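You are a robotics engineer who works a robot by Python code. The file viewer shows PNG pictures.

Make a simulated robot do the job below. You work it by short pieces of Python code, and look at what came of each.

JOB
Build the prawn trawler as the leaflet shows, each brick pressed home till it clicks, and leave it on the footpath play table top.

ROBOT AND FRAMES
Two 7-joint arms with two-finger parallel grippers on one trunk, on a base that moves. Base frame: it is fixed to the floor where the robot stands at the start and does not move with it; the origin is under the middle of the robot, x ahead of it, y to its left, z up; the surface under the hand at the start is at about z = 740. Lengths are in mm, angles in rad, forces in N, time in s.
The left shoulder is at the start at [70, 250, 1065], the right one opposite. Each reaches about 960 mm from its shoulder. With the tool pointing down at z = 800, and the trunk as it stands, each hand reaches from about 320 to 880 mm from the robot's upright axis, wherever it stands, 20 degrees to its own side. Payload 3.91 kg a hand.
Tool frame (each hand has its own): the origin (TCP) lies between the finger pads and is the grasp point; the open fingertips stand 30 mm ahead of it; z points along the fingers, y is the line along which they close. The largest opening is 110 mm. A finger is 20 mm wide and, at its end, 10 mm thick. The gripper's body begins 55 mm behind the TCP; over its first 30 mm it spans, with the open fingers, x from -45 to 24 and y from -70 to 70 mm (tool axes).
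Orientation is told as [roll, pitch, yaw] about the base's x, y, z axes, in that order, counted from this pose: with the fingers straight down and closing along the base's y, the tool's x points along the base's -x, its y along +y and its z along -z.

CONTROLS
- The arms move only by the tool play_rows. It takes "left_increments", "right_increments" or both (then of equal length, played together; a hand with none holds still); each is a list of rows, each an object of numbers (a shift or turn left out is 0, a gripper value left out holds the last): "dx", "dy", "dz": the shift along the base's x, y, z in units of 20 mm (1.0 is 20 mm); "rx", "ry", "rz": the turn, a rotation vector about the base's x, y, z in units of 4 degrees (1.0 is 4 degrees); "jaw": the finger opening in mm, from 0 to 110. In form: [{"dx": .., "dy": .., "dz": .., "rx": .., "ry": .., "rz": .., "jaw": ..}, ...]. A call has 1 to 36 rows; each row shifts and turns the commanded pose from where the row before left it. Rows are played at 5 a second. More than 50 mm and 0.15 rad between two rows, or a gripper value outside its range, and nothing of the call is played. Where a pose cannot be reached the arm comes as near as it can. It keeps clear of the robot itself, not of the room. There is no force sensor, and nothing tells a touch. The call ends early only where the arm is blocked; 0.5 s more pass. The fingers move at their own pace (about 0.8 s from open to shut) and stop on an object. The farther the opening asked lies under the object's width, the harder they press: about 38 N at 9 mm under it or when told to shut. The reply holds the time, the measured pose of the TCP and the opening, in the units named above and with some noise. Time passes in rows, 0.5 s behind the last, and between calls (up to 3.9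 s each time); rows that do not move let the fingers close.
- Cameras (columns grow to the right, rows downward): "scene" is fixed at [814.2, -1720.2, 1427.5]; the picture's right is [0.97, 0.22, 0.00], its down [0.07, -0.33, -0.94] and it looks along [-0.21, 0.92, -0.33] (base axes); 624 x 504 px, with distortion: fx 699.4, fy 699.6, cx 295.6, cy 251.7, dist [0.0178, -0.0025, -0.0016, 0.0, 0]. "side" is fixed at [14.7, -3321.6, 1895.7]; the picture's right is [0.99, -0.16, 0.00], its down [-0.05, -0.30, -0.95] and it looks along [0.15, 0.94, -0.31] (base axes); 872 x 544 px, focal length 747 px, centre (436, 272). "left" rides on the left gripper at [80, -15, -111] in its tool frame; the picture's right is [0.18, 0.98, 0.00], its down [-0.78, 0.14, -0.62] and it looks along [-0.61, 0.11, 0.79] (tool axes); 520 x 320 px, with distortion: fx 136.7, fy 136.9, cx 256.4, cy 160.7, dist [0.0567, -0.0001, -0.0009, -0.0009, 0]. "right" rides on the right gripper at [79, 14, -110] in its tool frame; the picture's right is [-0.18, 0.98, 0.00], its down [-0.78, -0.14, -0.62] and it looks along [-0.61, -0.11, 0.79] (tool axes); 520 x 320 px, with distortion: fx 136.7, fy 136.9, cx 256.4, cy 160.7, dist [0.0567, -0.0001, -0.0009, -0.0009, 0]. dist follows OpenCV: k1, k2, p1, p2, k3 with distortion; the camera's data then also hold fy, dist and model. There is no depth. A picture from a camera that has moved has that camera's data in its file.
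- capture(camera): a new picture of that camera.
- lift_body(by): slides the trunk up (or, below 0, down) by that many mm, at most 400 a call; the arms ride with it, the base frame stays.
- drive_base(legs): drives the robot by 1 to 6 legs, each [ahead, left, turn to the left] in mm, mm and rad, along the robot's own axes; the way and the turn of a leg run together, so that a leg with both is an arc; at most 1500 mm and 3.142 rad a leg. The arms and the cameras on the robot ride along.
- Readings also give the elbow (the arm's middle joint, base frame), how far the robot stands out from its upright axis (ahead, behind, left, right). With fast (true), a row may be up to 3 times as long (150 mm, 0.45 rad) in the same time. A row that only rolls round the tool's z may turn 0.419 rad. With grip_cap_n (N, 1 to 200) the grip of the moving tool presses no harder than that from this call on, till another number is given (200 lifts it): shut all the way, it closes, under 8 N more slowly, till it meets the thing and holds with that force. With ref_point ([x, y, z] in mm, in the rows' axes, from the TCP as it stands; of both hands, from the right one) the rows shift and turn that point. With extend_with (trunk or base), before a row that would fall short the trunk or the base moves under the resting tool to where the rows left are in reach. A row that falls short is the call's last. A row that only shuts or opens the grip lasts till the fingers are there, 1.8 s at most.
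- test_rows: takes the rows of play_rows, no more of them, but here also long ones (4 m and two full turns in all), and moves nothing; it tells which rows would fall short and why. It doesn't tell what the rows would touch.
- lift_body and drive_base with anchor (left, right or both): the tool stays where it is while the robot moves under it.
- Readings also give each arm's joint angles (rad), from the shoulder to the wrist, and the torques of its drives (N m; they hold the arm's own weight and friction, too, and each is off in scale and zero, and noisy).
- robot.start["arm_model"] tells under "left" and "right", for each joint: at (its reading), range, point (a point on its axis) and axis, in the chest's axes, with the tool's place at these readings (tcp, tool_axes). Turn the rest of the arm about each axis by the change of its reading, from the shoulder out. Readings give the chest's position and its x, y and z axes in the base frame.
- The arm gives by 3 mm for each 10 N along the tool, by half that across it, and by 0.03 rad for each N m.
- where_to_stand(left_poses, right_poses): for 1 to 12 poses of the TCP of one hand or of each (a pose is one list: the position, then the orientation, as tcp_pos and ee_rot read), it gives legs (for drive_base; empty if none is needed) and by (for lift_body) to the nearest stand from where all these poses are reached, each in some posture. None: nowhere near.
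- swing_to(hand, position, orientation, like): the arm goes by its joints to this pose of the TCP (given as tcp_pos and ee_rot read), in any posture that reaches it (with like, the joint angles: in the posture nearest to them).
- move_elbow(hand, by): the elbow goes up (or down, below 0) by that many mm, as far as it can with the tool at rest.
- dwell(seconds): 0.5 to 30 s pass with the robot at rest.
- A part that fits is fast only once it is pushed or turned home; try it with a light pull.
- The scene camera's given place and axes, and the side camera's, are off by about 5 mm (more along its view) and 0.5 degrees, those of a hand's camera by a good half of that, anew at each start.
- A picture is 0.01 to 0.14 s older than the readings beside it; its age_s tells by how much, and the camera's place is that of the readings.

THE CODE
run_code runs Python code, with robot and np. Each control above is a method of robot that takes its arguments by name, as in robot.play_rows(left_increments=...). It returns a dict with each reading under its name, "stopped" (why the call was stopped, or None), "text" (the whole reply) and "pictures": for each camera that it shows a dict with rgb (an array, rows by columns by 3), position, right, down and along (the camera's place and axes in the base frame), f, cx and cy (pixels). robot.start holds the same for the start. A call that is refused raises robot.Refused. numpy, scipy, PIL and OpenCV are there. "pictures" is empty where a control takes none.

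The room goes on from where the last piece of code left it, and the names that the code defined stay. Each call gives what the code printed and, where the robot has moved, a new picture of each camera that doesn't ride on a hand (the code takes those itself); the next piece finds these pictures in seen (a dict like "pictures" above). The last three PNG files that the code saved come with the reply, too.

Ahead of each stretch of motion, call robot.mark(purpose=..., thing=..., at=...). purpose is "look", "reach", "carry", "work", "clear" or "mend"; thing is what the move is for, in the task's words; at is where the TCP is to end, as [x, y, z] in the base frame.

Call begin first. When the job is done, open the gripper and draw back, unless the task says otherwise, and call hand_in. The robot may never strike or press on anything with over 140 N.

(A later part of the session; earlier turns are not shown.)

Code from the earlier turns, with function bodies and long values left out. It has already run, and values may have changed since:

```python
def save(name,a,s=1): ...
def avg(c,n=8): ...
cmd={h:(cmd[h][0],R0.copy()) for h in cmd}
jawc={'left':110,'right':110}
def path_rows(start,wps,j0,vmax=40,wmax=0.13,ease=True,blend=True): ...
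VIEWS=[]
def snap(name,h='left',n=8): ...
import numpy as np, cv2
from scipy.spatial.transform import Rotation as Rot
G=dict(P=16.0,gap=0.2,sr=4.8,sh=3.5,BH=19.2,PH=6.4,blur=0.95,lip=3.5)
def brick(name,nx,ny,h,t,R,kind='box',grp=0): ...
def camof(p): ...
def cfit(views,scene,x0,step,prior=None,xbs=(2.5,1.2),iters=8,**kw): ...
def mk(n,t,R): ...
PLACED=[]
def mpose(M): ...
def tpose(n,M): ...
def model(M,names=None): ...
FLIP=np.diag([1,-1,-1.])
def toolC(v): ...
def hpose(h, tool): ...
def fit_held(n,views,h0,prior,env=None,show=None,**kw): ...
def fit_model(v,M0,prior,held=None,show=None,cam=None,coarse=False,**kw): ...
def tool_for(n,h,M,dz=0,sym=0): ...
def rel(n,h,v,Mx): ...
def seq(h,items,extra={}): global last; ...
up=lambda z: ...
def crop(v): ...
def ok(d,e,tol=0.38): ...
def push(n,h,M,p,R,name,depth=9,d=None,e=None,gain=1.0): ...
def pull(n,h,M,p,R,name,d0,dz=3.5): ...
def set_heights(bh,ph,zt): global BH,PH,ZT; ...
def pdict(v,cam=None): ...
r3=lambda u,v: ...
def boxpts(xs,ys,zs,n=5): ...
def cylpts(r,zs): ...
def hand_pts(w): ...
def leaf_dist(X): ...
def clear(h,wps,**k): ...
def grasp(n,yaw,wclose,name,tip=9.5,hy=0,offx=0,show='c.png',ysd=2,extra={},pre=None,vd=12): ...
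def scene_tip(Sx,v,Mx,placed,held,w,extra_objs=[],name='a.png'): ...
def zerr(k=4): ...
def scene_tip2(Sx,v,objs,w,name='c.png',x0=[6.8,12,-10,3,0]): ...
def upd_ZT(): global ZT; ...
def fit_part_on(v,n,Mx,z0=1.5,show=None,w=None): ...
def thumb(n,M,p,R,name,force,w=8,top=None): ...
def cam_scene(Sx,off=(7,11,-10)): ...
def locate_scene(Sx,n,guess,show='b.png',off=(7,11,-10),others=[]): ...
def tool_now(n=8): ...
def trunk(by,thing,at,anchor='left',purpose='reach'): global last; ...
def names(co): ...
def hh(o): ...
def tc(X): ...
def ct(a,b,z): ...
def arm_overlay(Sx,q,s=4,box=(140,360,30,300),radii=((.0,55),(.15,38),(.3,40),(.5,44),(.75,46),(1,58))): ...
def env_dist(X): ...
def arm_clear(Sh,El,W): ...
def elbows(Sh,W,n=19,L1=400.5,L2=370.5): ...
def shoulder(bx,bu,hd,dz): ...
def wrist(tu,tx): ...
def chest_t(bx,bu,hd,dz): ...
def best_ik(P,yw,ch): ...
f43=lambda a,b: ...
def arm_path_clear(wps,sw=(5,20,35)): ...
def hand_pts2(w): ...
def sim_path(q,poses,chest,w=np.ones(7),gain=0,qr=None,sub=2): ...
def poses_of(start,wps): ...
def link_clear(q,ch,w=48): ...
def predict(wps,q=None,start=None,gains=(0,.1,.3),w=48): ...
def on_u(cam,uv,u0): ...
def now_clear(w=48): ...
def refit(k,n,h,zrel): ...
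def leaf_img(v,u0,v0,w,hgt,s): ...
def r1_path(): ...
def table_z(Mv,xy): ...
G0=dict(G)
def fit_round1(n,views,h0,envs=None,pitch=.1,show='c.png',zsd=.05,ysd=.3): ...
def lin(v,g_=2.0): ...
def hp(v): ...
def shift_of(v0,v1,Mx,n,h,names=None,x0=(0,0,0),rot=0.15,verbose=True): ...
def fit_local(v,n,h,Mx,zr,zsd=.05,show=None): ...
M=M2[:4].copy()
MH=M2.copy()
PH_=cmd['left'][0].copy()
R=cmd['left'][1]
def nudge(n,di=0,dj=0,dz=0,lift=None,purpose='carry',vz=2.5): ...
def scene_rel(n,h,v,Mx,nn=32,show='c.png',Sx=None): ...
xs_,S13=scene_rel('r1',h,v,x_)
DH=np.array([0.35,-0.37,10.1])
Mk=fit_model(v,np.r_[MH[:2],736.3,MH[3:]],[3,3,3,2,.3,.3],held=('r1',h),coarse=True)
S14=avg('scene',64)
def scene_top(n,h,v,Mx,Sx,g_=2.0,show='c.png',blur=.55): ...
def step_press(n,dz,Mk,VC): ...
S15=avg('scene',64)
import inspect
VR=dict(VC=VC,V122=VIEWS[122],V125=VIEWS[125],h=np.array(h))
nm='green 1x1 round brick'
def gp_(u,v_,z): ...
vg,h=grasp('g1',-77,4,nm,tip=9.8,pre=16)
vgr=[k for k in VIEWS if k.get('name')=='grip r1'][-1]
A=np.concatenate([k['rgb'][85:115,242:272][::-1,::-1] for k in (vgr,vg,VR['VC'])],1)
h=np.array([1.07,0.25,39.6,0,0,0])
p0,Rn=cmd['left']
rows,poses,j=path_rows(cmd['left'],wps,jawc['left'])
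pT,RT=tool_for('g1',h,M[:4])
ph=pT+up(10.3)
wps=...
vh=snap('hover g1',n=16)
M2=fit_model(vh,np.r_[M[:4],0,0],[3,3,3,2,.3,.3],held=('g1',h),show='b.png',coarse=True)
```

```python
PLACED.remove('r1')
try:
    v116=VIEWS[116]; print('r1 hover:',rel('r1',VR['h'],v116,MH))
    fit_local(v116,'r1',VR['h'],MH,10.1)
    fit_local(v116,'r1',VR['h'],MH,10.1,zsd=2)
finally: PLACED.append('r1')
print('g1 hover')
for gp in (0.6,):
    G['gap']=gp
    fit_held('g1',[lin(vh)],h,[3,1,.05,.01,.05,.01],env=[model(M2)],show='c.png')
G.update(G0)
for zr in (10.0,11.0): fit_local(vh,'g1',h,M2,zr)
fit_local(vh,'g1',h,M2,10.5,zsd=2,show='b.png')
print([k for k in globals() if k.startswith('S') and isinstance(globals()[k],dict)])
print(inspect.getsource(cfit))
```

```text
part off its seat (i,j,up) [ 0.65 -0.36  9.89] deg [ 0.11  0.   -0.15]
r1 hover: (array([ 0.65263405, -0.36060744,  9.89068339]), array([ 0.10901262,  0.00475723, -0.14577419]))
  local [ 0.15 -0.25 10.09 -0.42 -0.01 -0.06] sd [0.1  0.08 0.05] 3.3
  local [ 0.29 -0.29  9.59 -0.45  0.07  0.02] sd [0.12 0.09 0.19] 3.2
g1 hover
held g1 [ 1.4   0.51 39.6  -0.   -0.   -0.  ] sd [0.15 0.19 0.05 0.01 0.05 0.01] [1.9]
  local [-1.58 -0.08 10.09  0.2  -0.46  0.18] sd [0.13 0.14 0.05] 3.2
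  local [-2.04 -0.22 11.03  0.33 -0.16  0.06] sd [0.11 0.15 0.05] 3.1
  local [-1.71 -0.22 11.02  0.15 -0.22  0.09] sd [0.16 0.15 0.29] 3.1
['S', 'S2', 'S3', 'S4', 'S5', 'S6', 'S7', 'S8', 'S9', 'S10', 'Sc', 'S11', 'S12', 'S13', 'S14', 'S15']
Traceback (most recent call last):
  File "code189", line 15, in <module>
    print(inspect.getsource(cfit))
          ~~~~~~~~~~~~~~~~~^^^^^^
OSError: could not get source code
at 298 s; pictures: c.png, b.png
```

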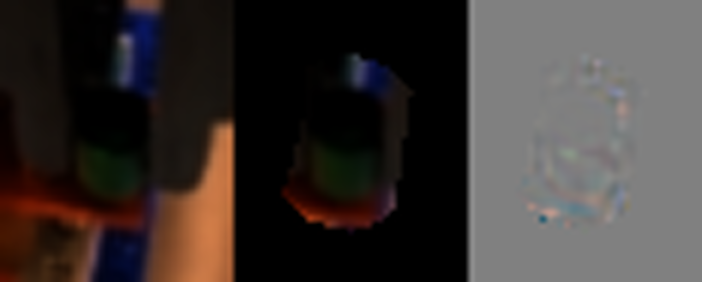

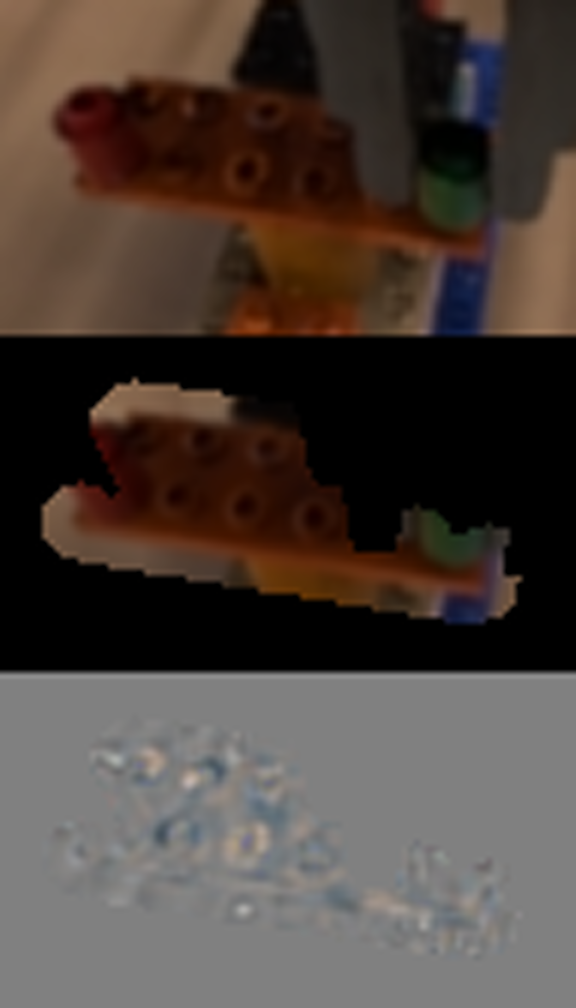

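```python
S16=avg('scene',48)
def crop(Sx,k=12): return Sx['rgb'][240:300,215:285]
A=np.concatenate([crop(k) for k in (S13,S14,S15,S16)],1); save('a.png',A,5)
def scene_tilt(n,h,v,Mx,Sx,g_=2.0,show=None,blur=.55,withr=True,held=True,x0=None):
    Sl=lin(Sx,g_); Gs=dict(G); G['blur']=blur; G['cblur']=1.2; G['PH']=6.2
    try:
        C0,Rc0=camof(Sx); Rm_=mpose(Mx)[1]; p_,R_=toolC(v); t_,Rr=hpose(h,toolC(v)); w=v['state']['left_width']; to,Ro=tpose('op',Mx); to=to+up(5.8-6.2); tr,Rr1=tpose('r1',Mx)
        rest=model(Mx,['yC','yB','blk'])[1:]
        def sc(x,k):
            dl=Rm_@[0,x[2],x[3]]; df=Rm_@[0,x[2],x[4]]; Q=Rot.from_rotvec(Rm_[:,0]*np.radians(x[5])).as_matrix()
            f_=[brick('f',20,10,26,p_+df+R_@[0,s*(w/2+5.3),33.3],R_@FLIP,'plain') for s in(-1,1)]+[brick('f',20,14,70,p_+df+R_@[0,s*(w/2+7),9],R_@FLIP,'plain') for s in(-1,1)]
            return (C0+Rc0.T@[x[0],x[1],-10],Rc0),[mk(n,t_+dl,Rr),mk('op',to,Q@Ro)]+f_[:2]+([mk('r1',to+Q@(tr-to)+up(x[6]),Q@Rr1)] if withr else [])+f_[2:]+rest
        x,sd,T=cfit([Sl],sc,x0 if x0 is not None else [8.9,10,0,0.5,0,0,0],[.7,.7,.7,.7,.7,.7,.7],prior=[10,10,3,3,3,3,2],xbs=(0.7,),iters=14,focus=[0,1,2,3]+([4] if withr else []))
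        print('scene: offset',x[:2].round(2),'(j, round up, fingers up, tilt, r1 up)',x[2:].round(2),'sd',sd.round(2),round(T[0].rms,1))
        if show: save(show,T[0].show(12)[::-1,::-1])
    finally: G.update(Gs)
    return x
xs=scene_tilt('g1',h,vh,M2,S16,show='c.png')
```

```text
scene: offset [ 9.49 11.22] (j, round up, fingers up, tilt, r1 up) [ 0.79 -0.66 -0.96 -1.06 -0.72] sd [0.09 0.07 0.12 0.21 0.19 0.14 0.24] 9.2
at 298 s; pictures: a.png, c.png
```

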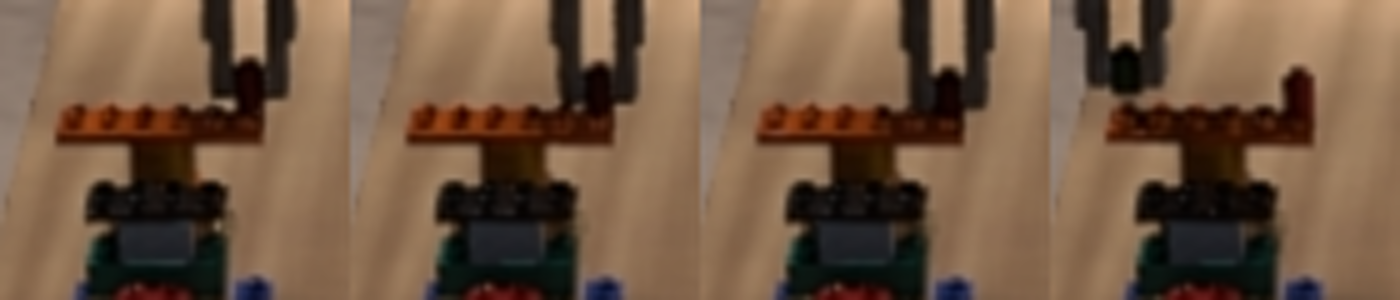

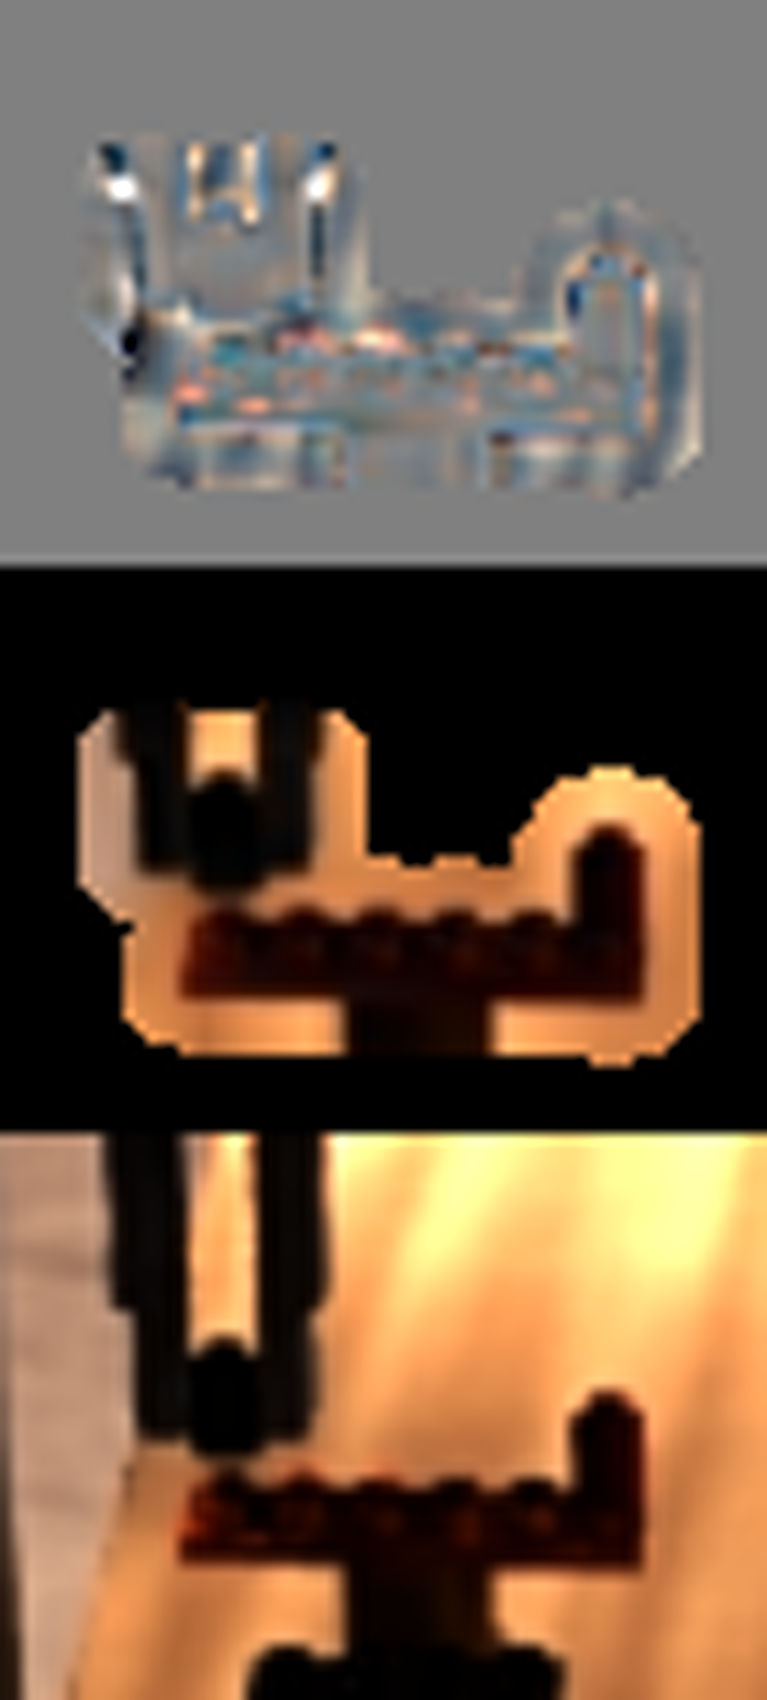

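```python
PLACED.remove('r1')
try:
    print('S13 (r1 hover)'); scene_tilt('r1',VR['h'],VIEWS[116],MH,S13,withr=False,show='b.png')
finally: PLACED.append('r1')
for bl in (.45,.65): scene_tilt('g1',h,vh,M2,S16,blur=bl,x0=xs)
# direct edge heights of the plate's lower edge, in pixels
def edge_rows(Sx,cols,r0=265,r1=272):
    L=lin(Sx,2.0); f=np.asarray(L['f32'] if 'f32' in L else L['rgb'],float)[...,1]
    out=[]
    for c in cols:
        s=f[r0:r1+1,c]; lo=s[:2].min(); hi=s[-2:].mean(); out.append(r1+0.5-((s[1:]-lo)/(hi-lo)).sum())
    return np.array(out)
cols=[229,231,233,235,237,239,255,257,259,261,263,265]
for nme in ('S13','S14','S15','S16'): print(nme,edge_rows(globals()[nme],cols).round(2))
```

```text
S13 (r1 hover)
scene: offset [9.87 9.32] (j, round up, fingers up, tilt, r1 up) [ 1.34 -5.75 -4.17  0.06  0.  ] sd [0.11 0.07 0.14 0.28 0.18 0.14 2.  ] 9.1
scene: offset [ 9.53 11.2 ] (j, round up, fingers up, tilt, r1 up) [ 0.88 -0.56 -0.64 -1.   -0.49] sd [0.07 0.05 0.09 0.16 0.16 0.1  0.24] 9.4
scene: offset [ 9.46 11.2 ] (j, round up, fingers up, tilt, r1 up) [ 0.81 -0.78 -0.66 -1.08 -0.8 ] sd [0.12 0.09 0.17 0.27 0.29 0.18 0.35] 9.3
S13 [268.54 269.12 269.39 268.73 268.63 269.07 268.76 268.67 268.59 268.56 268.61 268.59]
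S14 [268.51 269.09 269.37 268.7  268.55 269.11 268.78 268.88 268.86 268.85 268.9  268.85]
S15 [268.43 268.89 269.34 268.69 268.55 269.15 268.97 268.91 268.87 268.85 268.88 268.83]
S16 [268.17 268.27 268.28 268.28 268.46 268.41 268.96 268.86 268.82 268.79 268.98 268.97]
at 298 s; pictures: b.png
```

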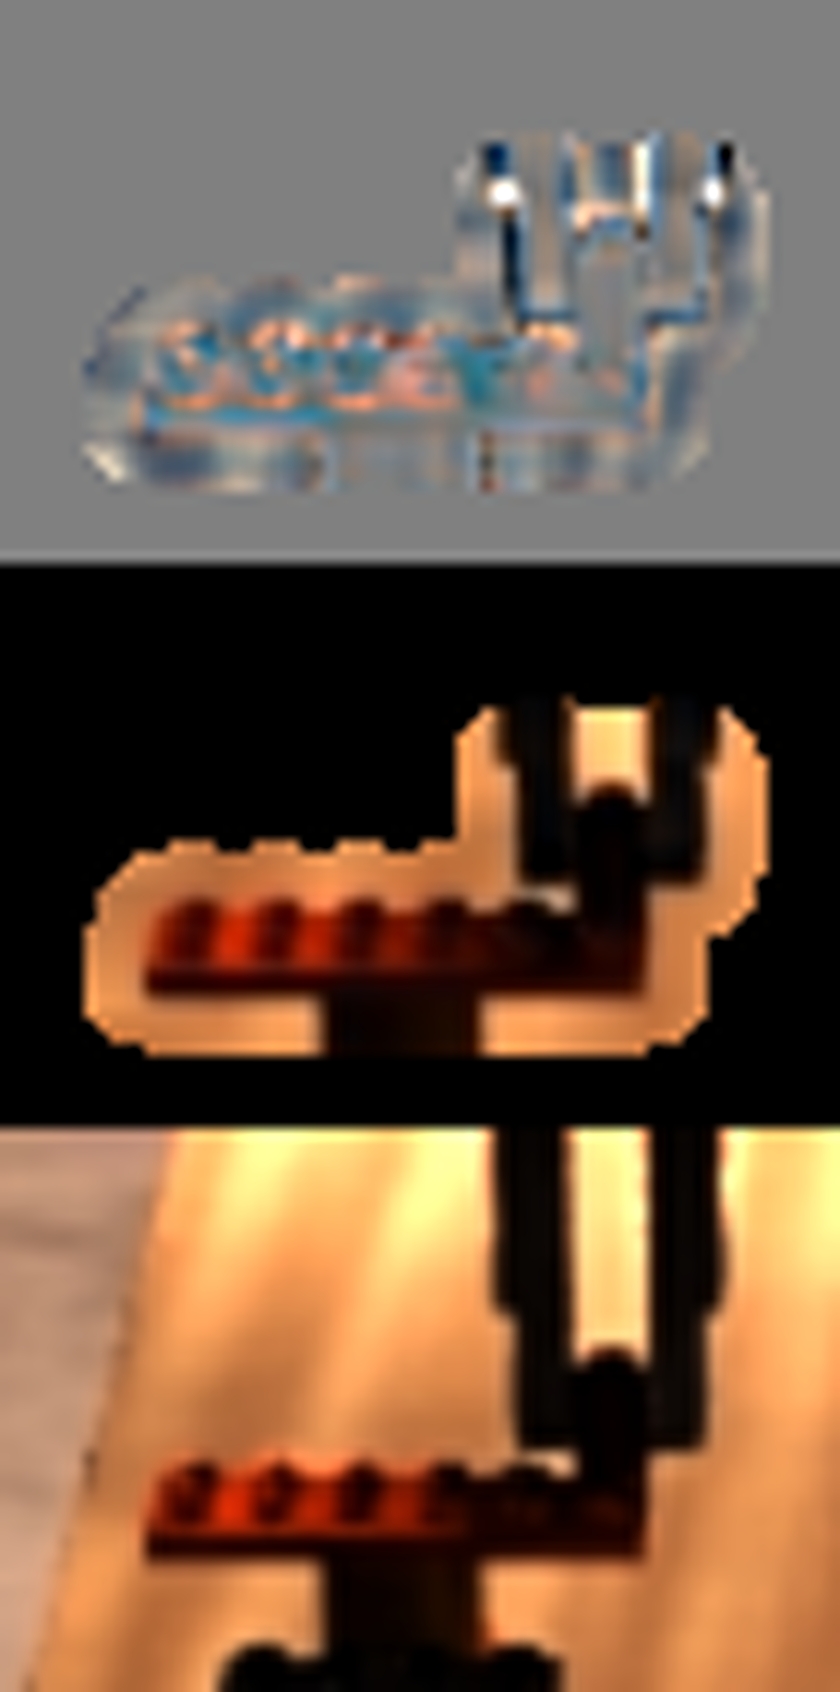

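```python
DH=np.array([-2.1,-0.1,10.85]); VH=vh; MH=M2.copy(); PH_=cmd['left'][0].copy(); R=cmd['left'][1]; Rm=mpose(M2)[1]; TR=[]
v=nudge('g1',2.2,0.1,-6.0,purpose='carry',vz=3)
```

```text
left t 298.9 pos [ 334.8 -277.1  895.7] err [-2.4  1.4 -1.9] rot err deg [ 0.19  0.37 -0.16] w 14.5 stopped None
view 129 touch g1 mount [  80.8  -15.8 -111.6]
  aim [ 0.11 -0.01  4.85] | at (all) [-0.73 -0.04  4.67] turn [-0.01  0.08 -0.22] | (plate) [-0.69 -0.12  4.96] | force about -0.6 N
at 299 s; pictures: scene, side, a.png
```

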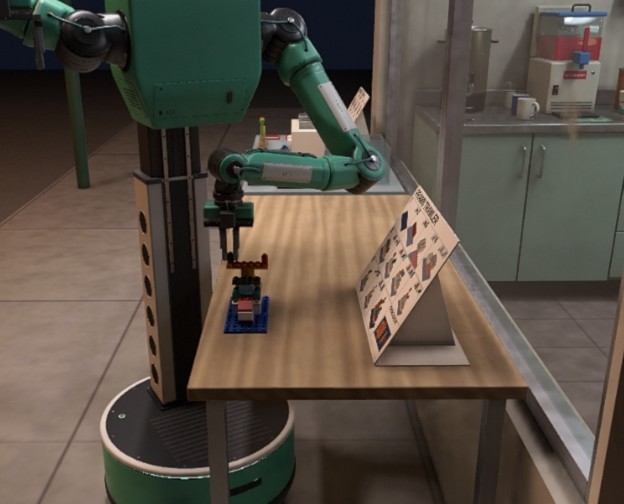

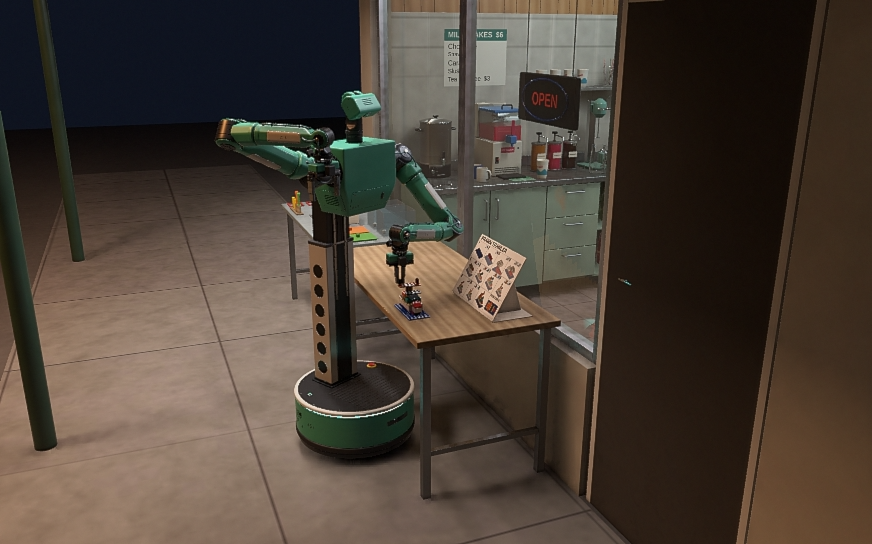

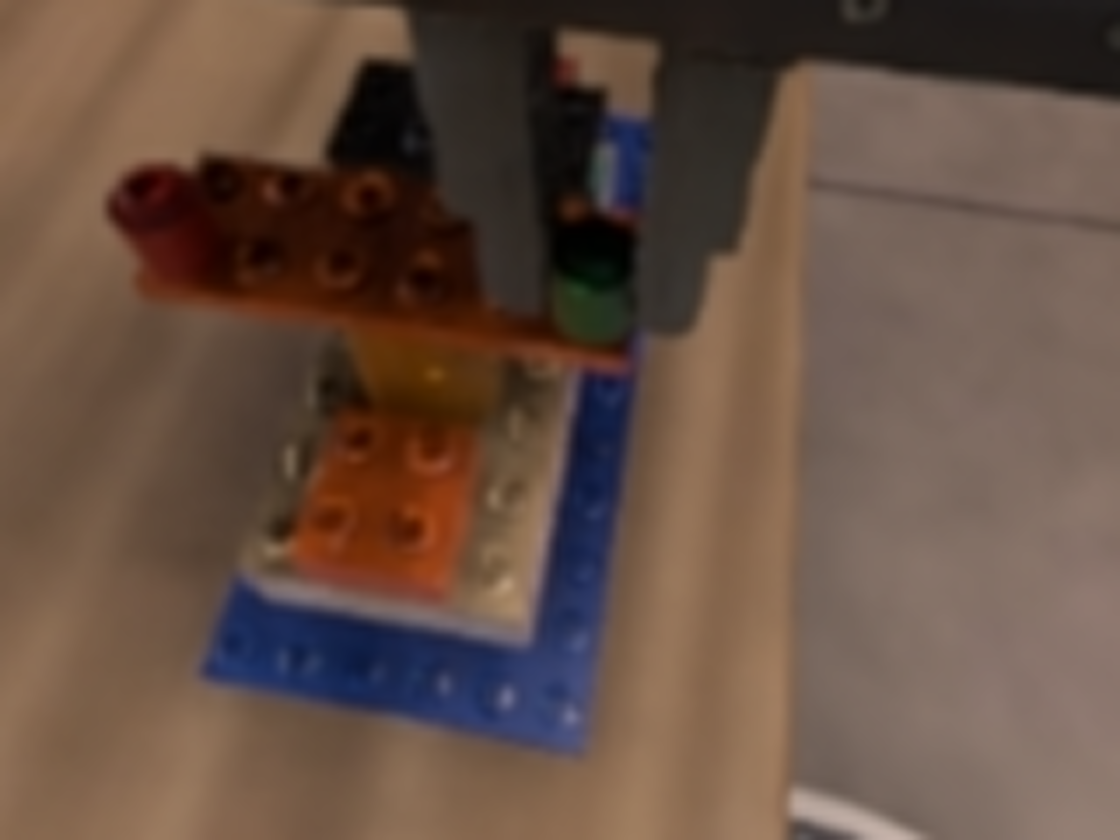

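```python
S17=avg('scene',48)
M3=fit_model(v,M2,[3,3,3,2,.3,.3],held=('g1',h),show='b.png'); print(rel('g1',h,v,M3))
fit_local(v,'g1',h,M3,4.7); fit_local(v,'g1',h,M3,4.7,zsd=2)
xs=scene_tilt('g1',h,v,M3,S17,show='c.png',x0=xs)
G['gap']=.6; fit_held('g1',[lin(v)],h,[3,1,.05,.01,.05,.01],env=[model(M3)]); G.update(G0)
print('r1 for comparison (true i,j,up about -0.86,0.42,4.46 and 0.07,-0.28,3.5)')
PLACED.remove('r1')
try:
    for k,zr in ((117,4.46),(118,3.5)):
        Mq=fit_model(VIEWS[k],MH0 if 'MH0' in globals() else np.r_[M[:4],0,0],[3,3,3,2,.3,.3],held=('r1',VR['h'])); rel('r1',VR['h'],VIEWS[k],Mq); fit_local(VIEWS[k],'r1',VR['h'],Mq,zr)
        G['gap']=.6; fit_held('r1',[lin(VIEWS[k])],VR['h'],[3,1,.05,.01,.05,.01],env=[model(Mq)]); G.update(G0)
finally: PLACED.append('r1')
```

```text
model [ 385.63 -307.27  736.91  -76.66    0.24   -0.06] sd [0.08 0.07 0.12 0.04 0.05 0.06] 3.3
  part off its seat (i,j,up) [-0.72 -0.02  5.11] deg [-0.12 -0.22 -0.32]
(array([-0.71928858, -0.0226758 ,  5.10861035]), array([-0.1173676 , -0.21659033, -0.3150384 ]))
  local [-0.73 -0.26  4.76 -0.08 -0.35  0.21] sd [0.1  0.12 0.05] 3.0
  local [-2.73 -1.23  8.64  0.04  0.12 -0.01] sd [0.15 0.14 0.24] 2.8
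scene: offset [ 9.49 10.77] (j, round up, fingers up, tilt, r1 up) [ 0.83 -1.89 -0.84 -0.88 -0.53] sd [0.07 0.06 0.1  0.22 0.14 0.12 0.25] 8.4
held g1 [ 1.35  0.1  39.6  -0.    0.    0.  ] sd [0.21 0.23 0.05 0.01 0.05 0.01] [2.0]
r1 for comparison (true i,j,up about -0.86,0.42,4.46 and 0.07,-0.28,3.5)
model [ 384.3  -305.97  737.83  -77.07    0.04    0.03] sd [0.07 0.07 0.12 0.04 0.05 0.05] 3.8
  part off its seat (i,j,up) [-0.75  0.5   3.85] deg [ 0.02 -0.05 -0.05]
  local [-1.17  0.68  4.4  -0.2  -0.04 -0.  ] sd [0.12 0.1  0.05] 3.7
held r1 [-0.28 -0.13 39.6   0.   -0.    0.  ] sd [0.17 0.13 0.05 0.01 0.05 0.01] [2.2]
model [ 384.56 -305.65  737.67  -77.07    0.     -0.08] sd [0.07 0.06 0.11 0.04 0.04 0.05] 3.6
  part off its seat (i,j,up) [ 0.44 -0.12  2.69] deg [-0.08  0.02 -0.05]
  local [-0.34  0.06  3.48 -0.38 -0.06 -0.05] sd [0.11 0.09 0.05] 3.9
held r1 [-0.3  -0.09 39.6  -0.   -0.    0.  ] sd [0.2  0.17 0.05 0.01 0.05 0.01] [2.3]
at 299 s; pictures: b.png, c.png
```

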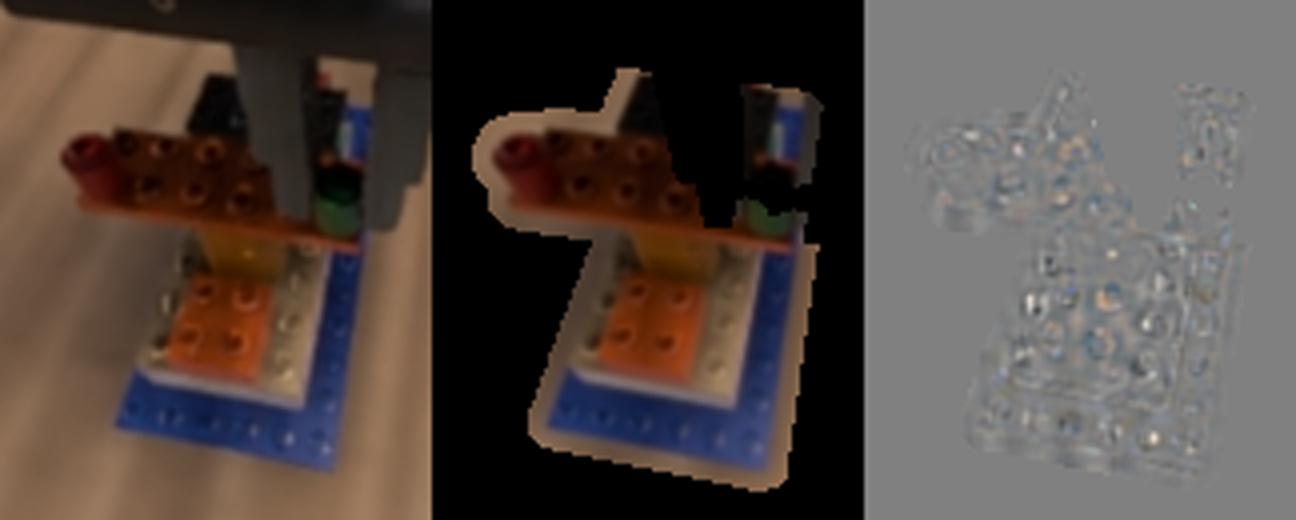

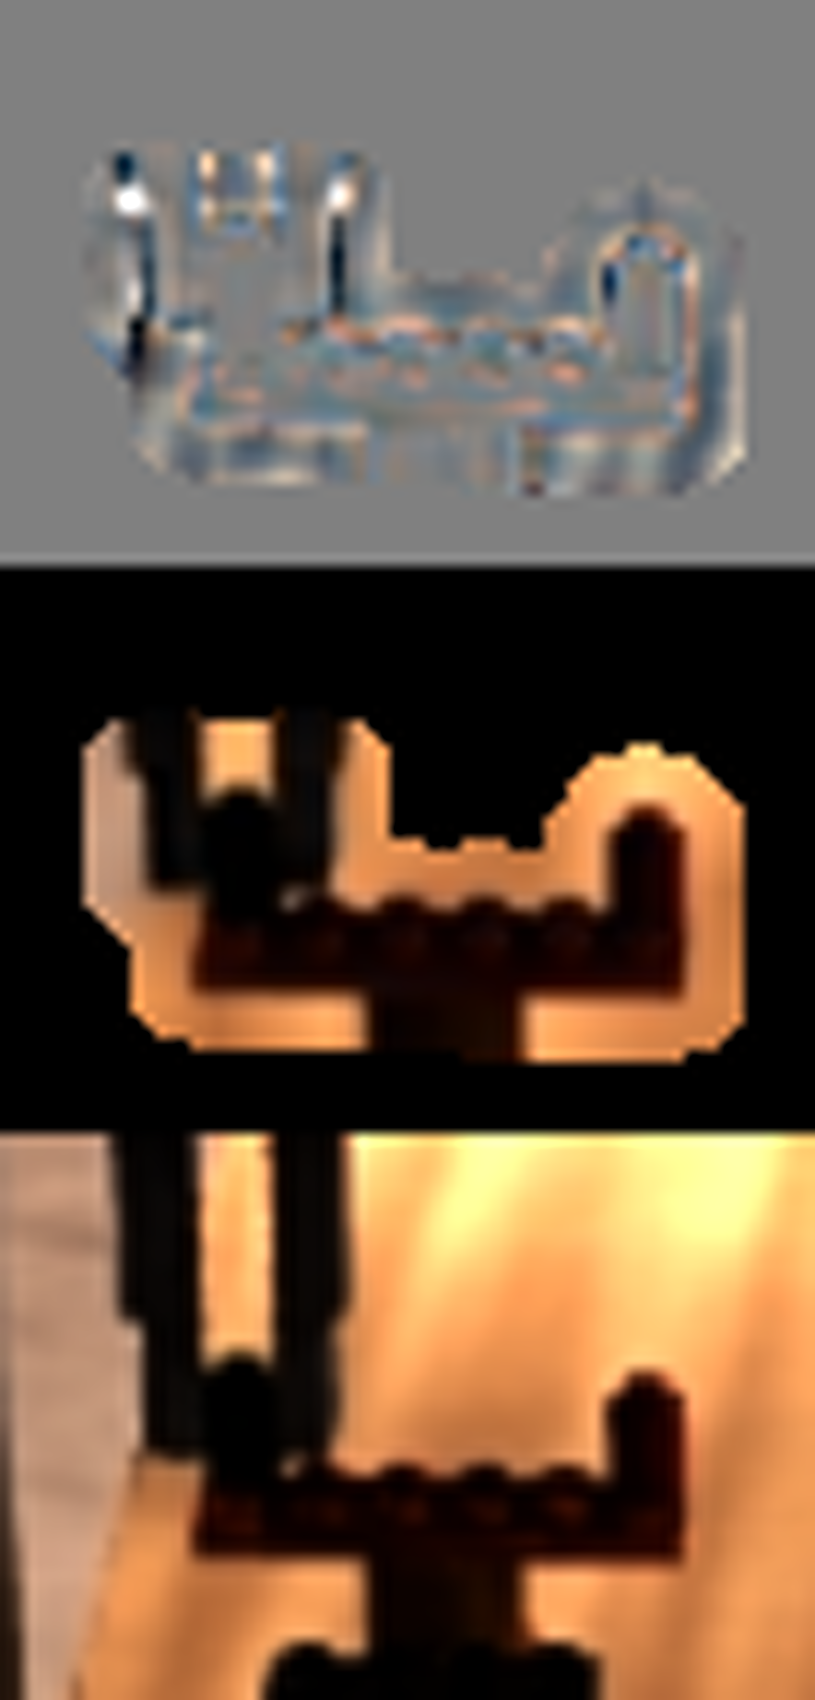

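```python
v=nudge('g1',0.75,0.15,-2.2,lift=0,purpose='carry',vz=1.2)
```

```text
left t 300.0 pos [ 333.7 -278.   893.8] err [-3.8  1.2 -1.6] rot err deg [ 0.08  0.35 -0.16] w 14.5 stopped None
view 130 touch g1 mount [  79.9  -14.5 -112.2]
  aim [0.86 0.14 2.65] | at (all) [-0.53  0.08  2.96] turn [-0.33  0.14 -0.25] | (plate) [ 0.2  -0.13  2.63] | force about 1.0 N
at 300 s; pictures: scene, side, a.png
```

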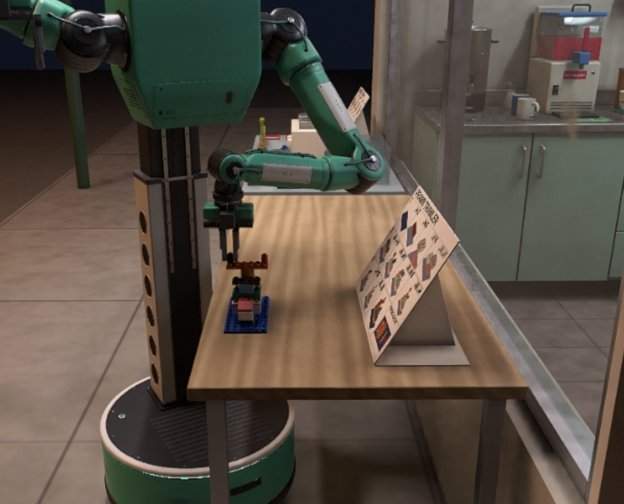

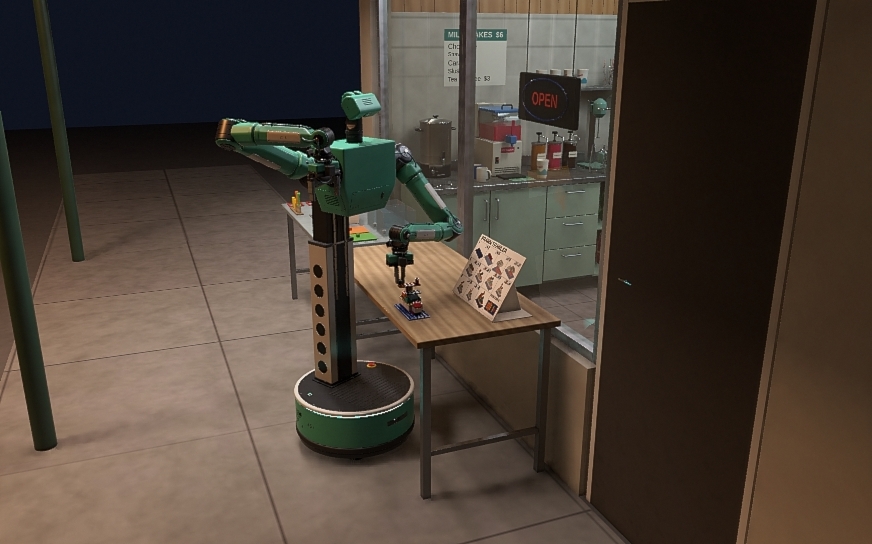

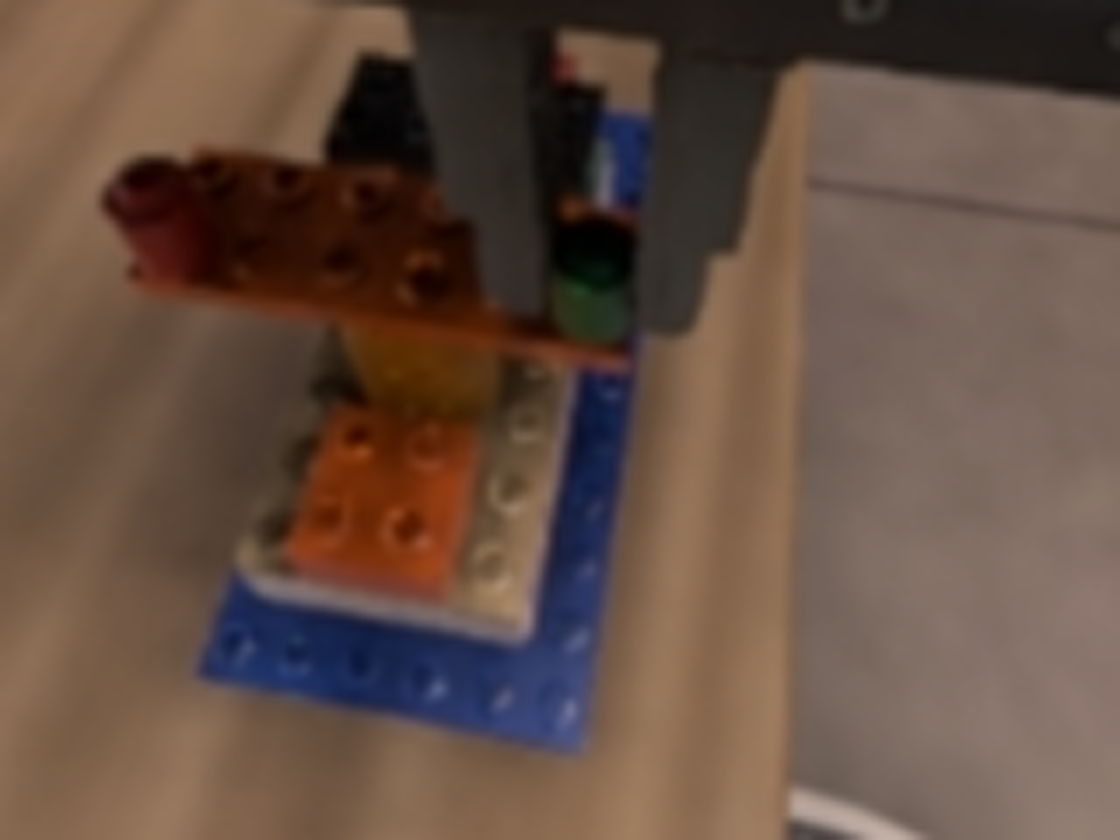

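```python
base=[a for a in ['plate']+PLACED if a not in('op','r1','g1','yC','yB')]
def both(v0,v1,Mx,x0=(0,0,0)):
    xb=shift_of(v0,v1,Mx,'g1',h,names=base,x0=x0); xo=shift_of(v0,v1,Mx,'g1',h,names=['op','r1'],rot=1.0,x0=xb[:3]); return xb,xo
both(VIEWS[128],VIEWS[129],M2,(1.4,0,-6.2)); both(VIEWS[129],VIEWS[130],M3,(.3,0,-1.7))
S18=avg('scene',48)
M4=fit_model(v,M3,[3,3,3,2,.3,.3],held=('g1',h),show='b.png'); rel('g1',h,v,M4)
fit_local(v,'g1',h,M4,3.0)
xs=scene_tilt('g1',h,v,M4,S18,x0=xs)
for nme in ('S15','S16','S17','S18'): print(nme,edge_rows(globals()[nme],cols).round(2))
A,B=[k['f32'][60:180,180:340][::-1,::-1] for k in (VIEWS[129],v)]
save('c.png',np.clip(128+4*(B-A),0,255).astype(np.uint8),7)
```

```text
moved (i,j,up) [ 1.41  0.05 -6.03] turn [-0.02  0.13 -0.24] sd [0.1  0.09 0.11] n 2842
  moved (i,j,up) [ 1.7  -0.06 -6.46] turn [0.41 0.74 0.21] sd [0.14 0.11 0.29] n 1168
  moved (i,j,up) [-0.09 -0.04 -1.41] turn [-0.24 -0.05 -0.13] sd [0.1  0.08 0.11] n 2998
  moved (i,j,up) [-0.21  0.02  0.42] turn [-2.28 -0.34 -0.45] sd [0.16 0.11 0.31] n 1206
model [ 386.35 -307.85  736.98  -76.62    0.1    -0.33] sd [0.08 0.06 0.12 0.04 0.04 0.06] 3.0
  part off its seat (i,j,up) [-0.31  0.06  3.14] deg [-0.35 -0.02 -0.36]
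  local [-0.2  -0.16  3.   -0.26 -0.22  0.16] sd [0.09 0.13 0.05] 2.8
scene: offset [ 9.74 10.74] (j, round up, fingers up, tilt, r1 up) [ 0.63 -0.68  0.53 -0.22 -0.29] sd [0.08 0.06 0.11 0.3  0.2  0.12 0.25] 8.4
S15 [268.43 268.89 269.34 268.69 268.55 269.15 268.97 268.91 268.87 268.85 268.88 268.83]
S16 [268.17 268.27 268.28 268.28 268.46 268.41 268.96 268.86 268.82 268.79 268.98 268.97]
S17 [268.49 268.62 268.72 268.64 268.64 268.64 268.97 269.02 268.94 268.92 269.02 269.02]
S18 [269.01 269.04 269.04 268.95 268.99 268.85 268.92 268.86 268.82 268.79 268.81 268.82]
at 300 s; pictures: b.png, c.png
```

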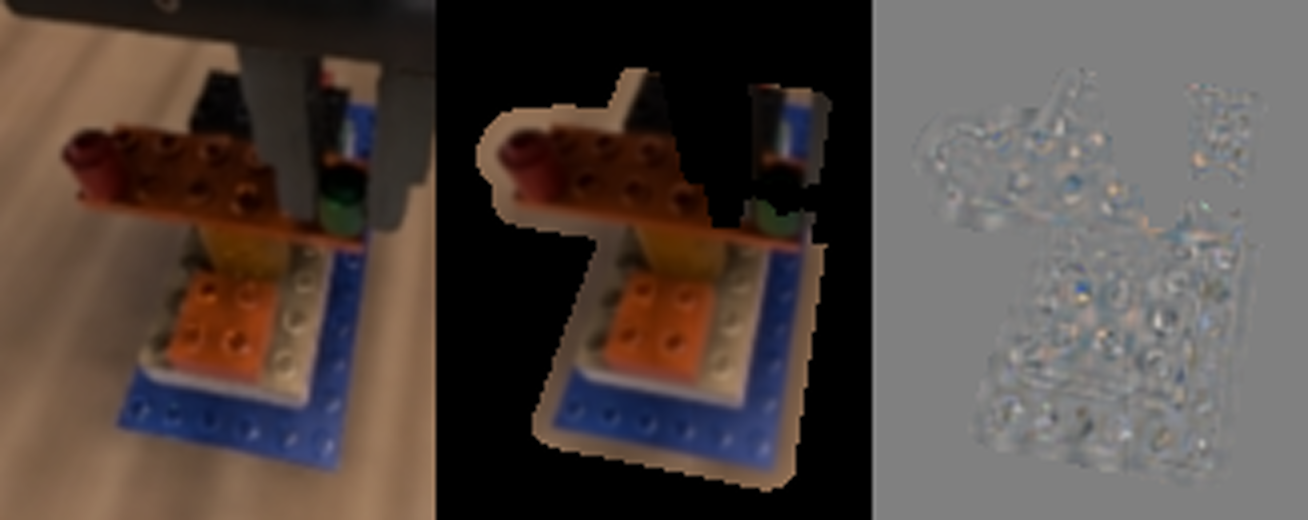

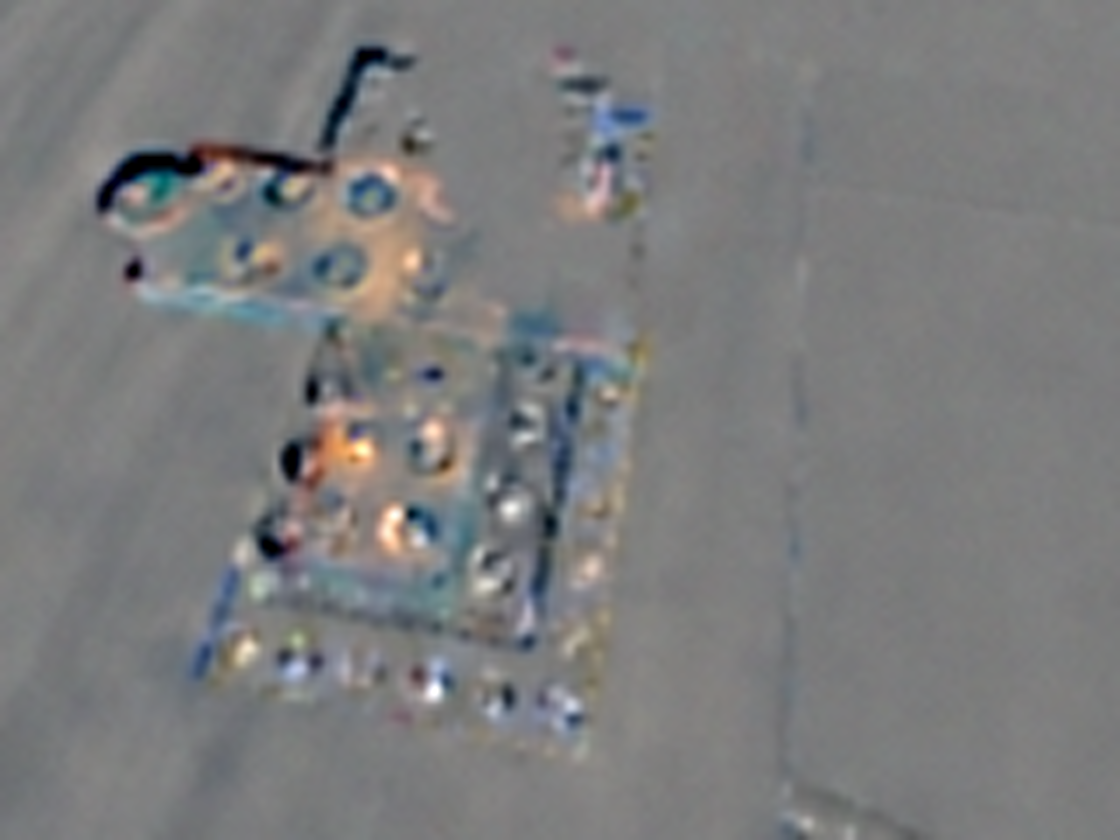

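```python
def fz(Sx): return np.asarray(Sx['f32'] if 'f32' in Sx else Sx['rgb'],float)[235:340,212:285]
A=[fz(k) for k in (S15,S16,S17,S18)]
A=[a*A[0].mean()/a.mean() for a in A]
save('a.png',np.clip(128+4*np.concatenate([A[1]-A[0],A[2]-A[1],A[3]-A[2],A[3]-A[0]],1),0,255).astype(np.uint8),6)
def sh2(a,b):
    a=a[62:100,8:62].mean(2); b=b[62:100,8:62].mean(2); gy,gx=np.gradient(a)
    X=np.c_[gx.ravel(),gy.ravel(),a.ravel(),np.ones(a.size)]; return (-np.linalg.lstsq(X,(b-a).ravel(),rcond=None)[0][:2]*2.3).round(2)
print('base plate shift in the scene picture, mm',[sh2(A[0],k) for k in A[1:]])
```

```text
base plate shift in the scene picture, mm [array([ 0.04, -0.09]), array([0.26, 0.42]), array([0.2 , 0.54])]
at 300 s; pictures: a.png
```

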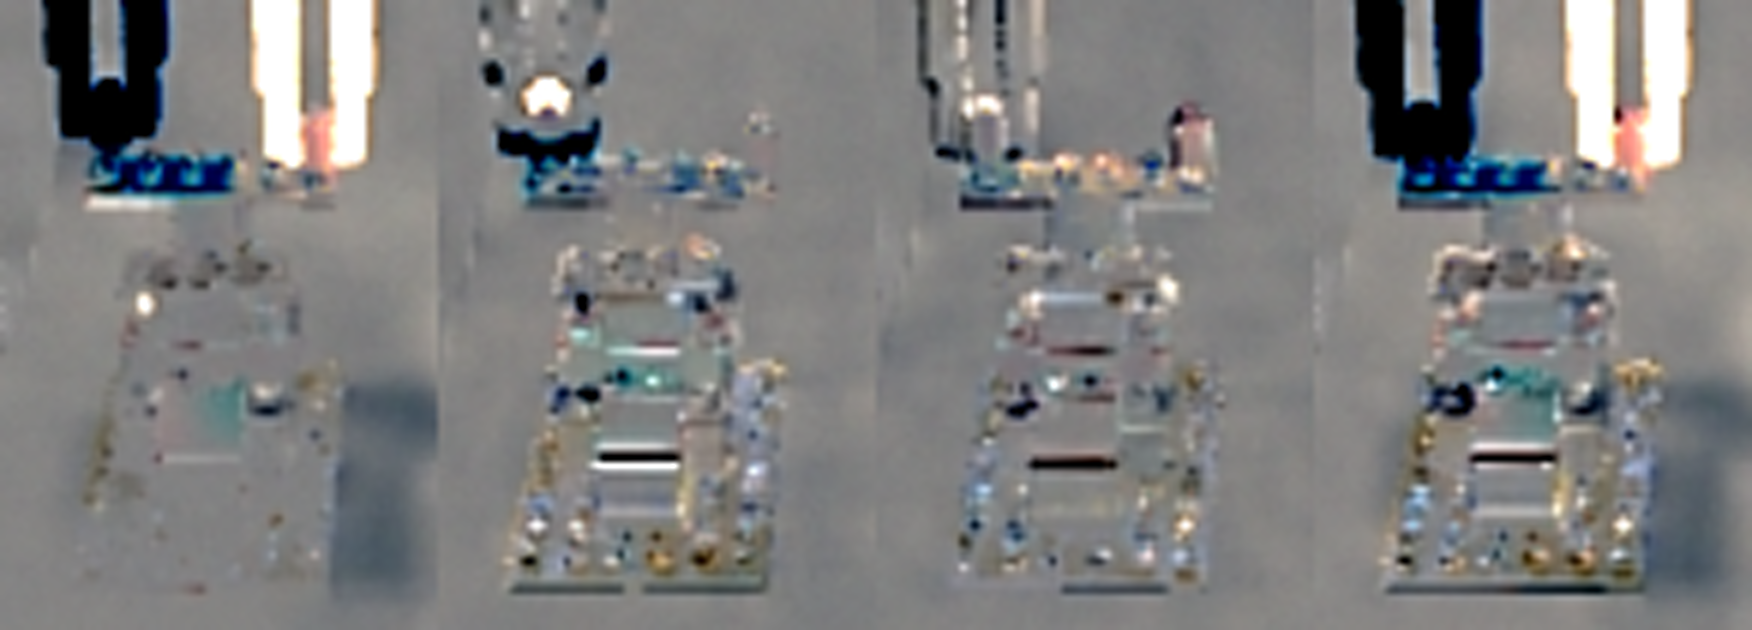

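```python
VC=VIEWS[-1]; IC=len(TR)-1; Mk=M4.copy()
def press2(dz,purpose='work'):
    p1=cmd['left'][0]+up(-dz); robot.mark(purpose=purpose,thing=nm,at=p1.round().tolist())
    seq('left',[('path',[(p1,R,None,1.2)])]); v=snap('press g1',n=16); c=p1[2]-ZC
    global XB
    XB,xo=both(VC,v,Mk,XB)
    Sx=avg('scene',32); e=edge_rows(Sx,cols); print('cmd %.2f moved %.2f force %.1f N; plate edge rows left %.2f right %.2f'%(c,XB[2],2.5+(XB[2]-c)/0.3,e[:5].mean(),e[7:].mean()))
    A,B=[k['f32'][60:180,180:340][::-1,::-1] for k in (VC,v)]
    save('a.png',v['rgb'][60:180,180:340][::-1,::-1],6); save('c.png',np.clip(128+3*(B-A),0,255).astype(np.uint8),6); XB=XB[:3]
    return v,Sx
ZC=cmd['left'][0][2]; XB=np.zeros(3)
e=edge_rows(S18,cols); print(e[:5].mean(),e[7:].mean())
v,S19=press2(0.9)
```

```text
269.00564257842495 268.82081152003985
left t 300.2 pos [ 333.7 -278.   893.7] err [-3.8  1.2 -0.8] rot err deg [ 0.05  0.46 -0.17] w 14.5 stopped None
view 131 press g1 mount [  80.   -14.5 -112.2]
  moved (i,j,up) [ 0.12  0.   -0.2 ] turn [-0.01  0.02  0.02] sd [0.07 0.06 0.08] n 3030
  moved (i,j,up) [ 0.24  0.16 -0.47] turn [-0.12  0.12  0.01] sd [0.12 0.09 0.23] n 1228
cmd -0.90 moved -0.20 force 4.8 N; plate edge rows left 269.02 right 268.85
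at 300 s; pictures: scene, side, a.png, c.png
```

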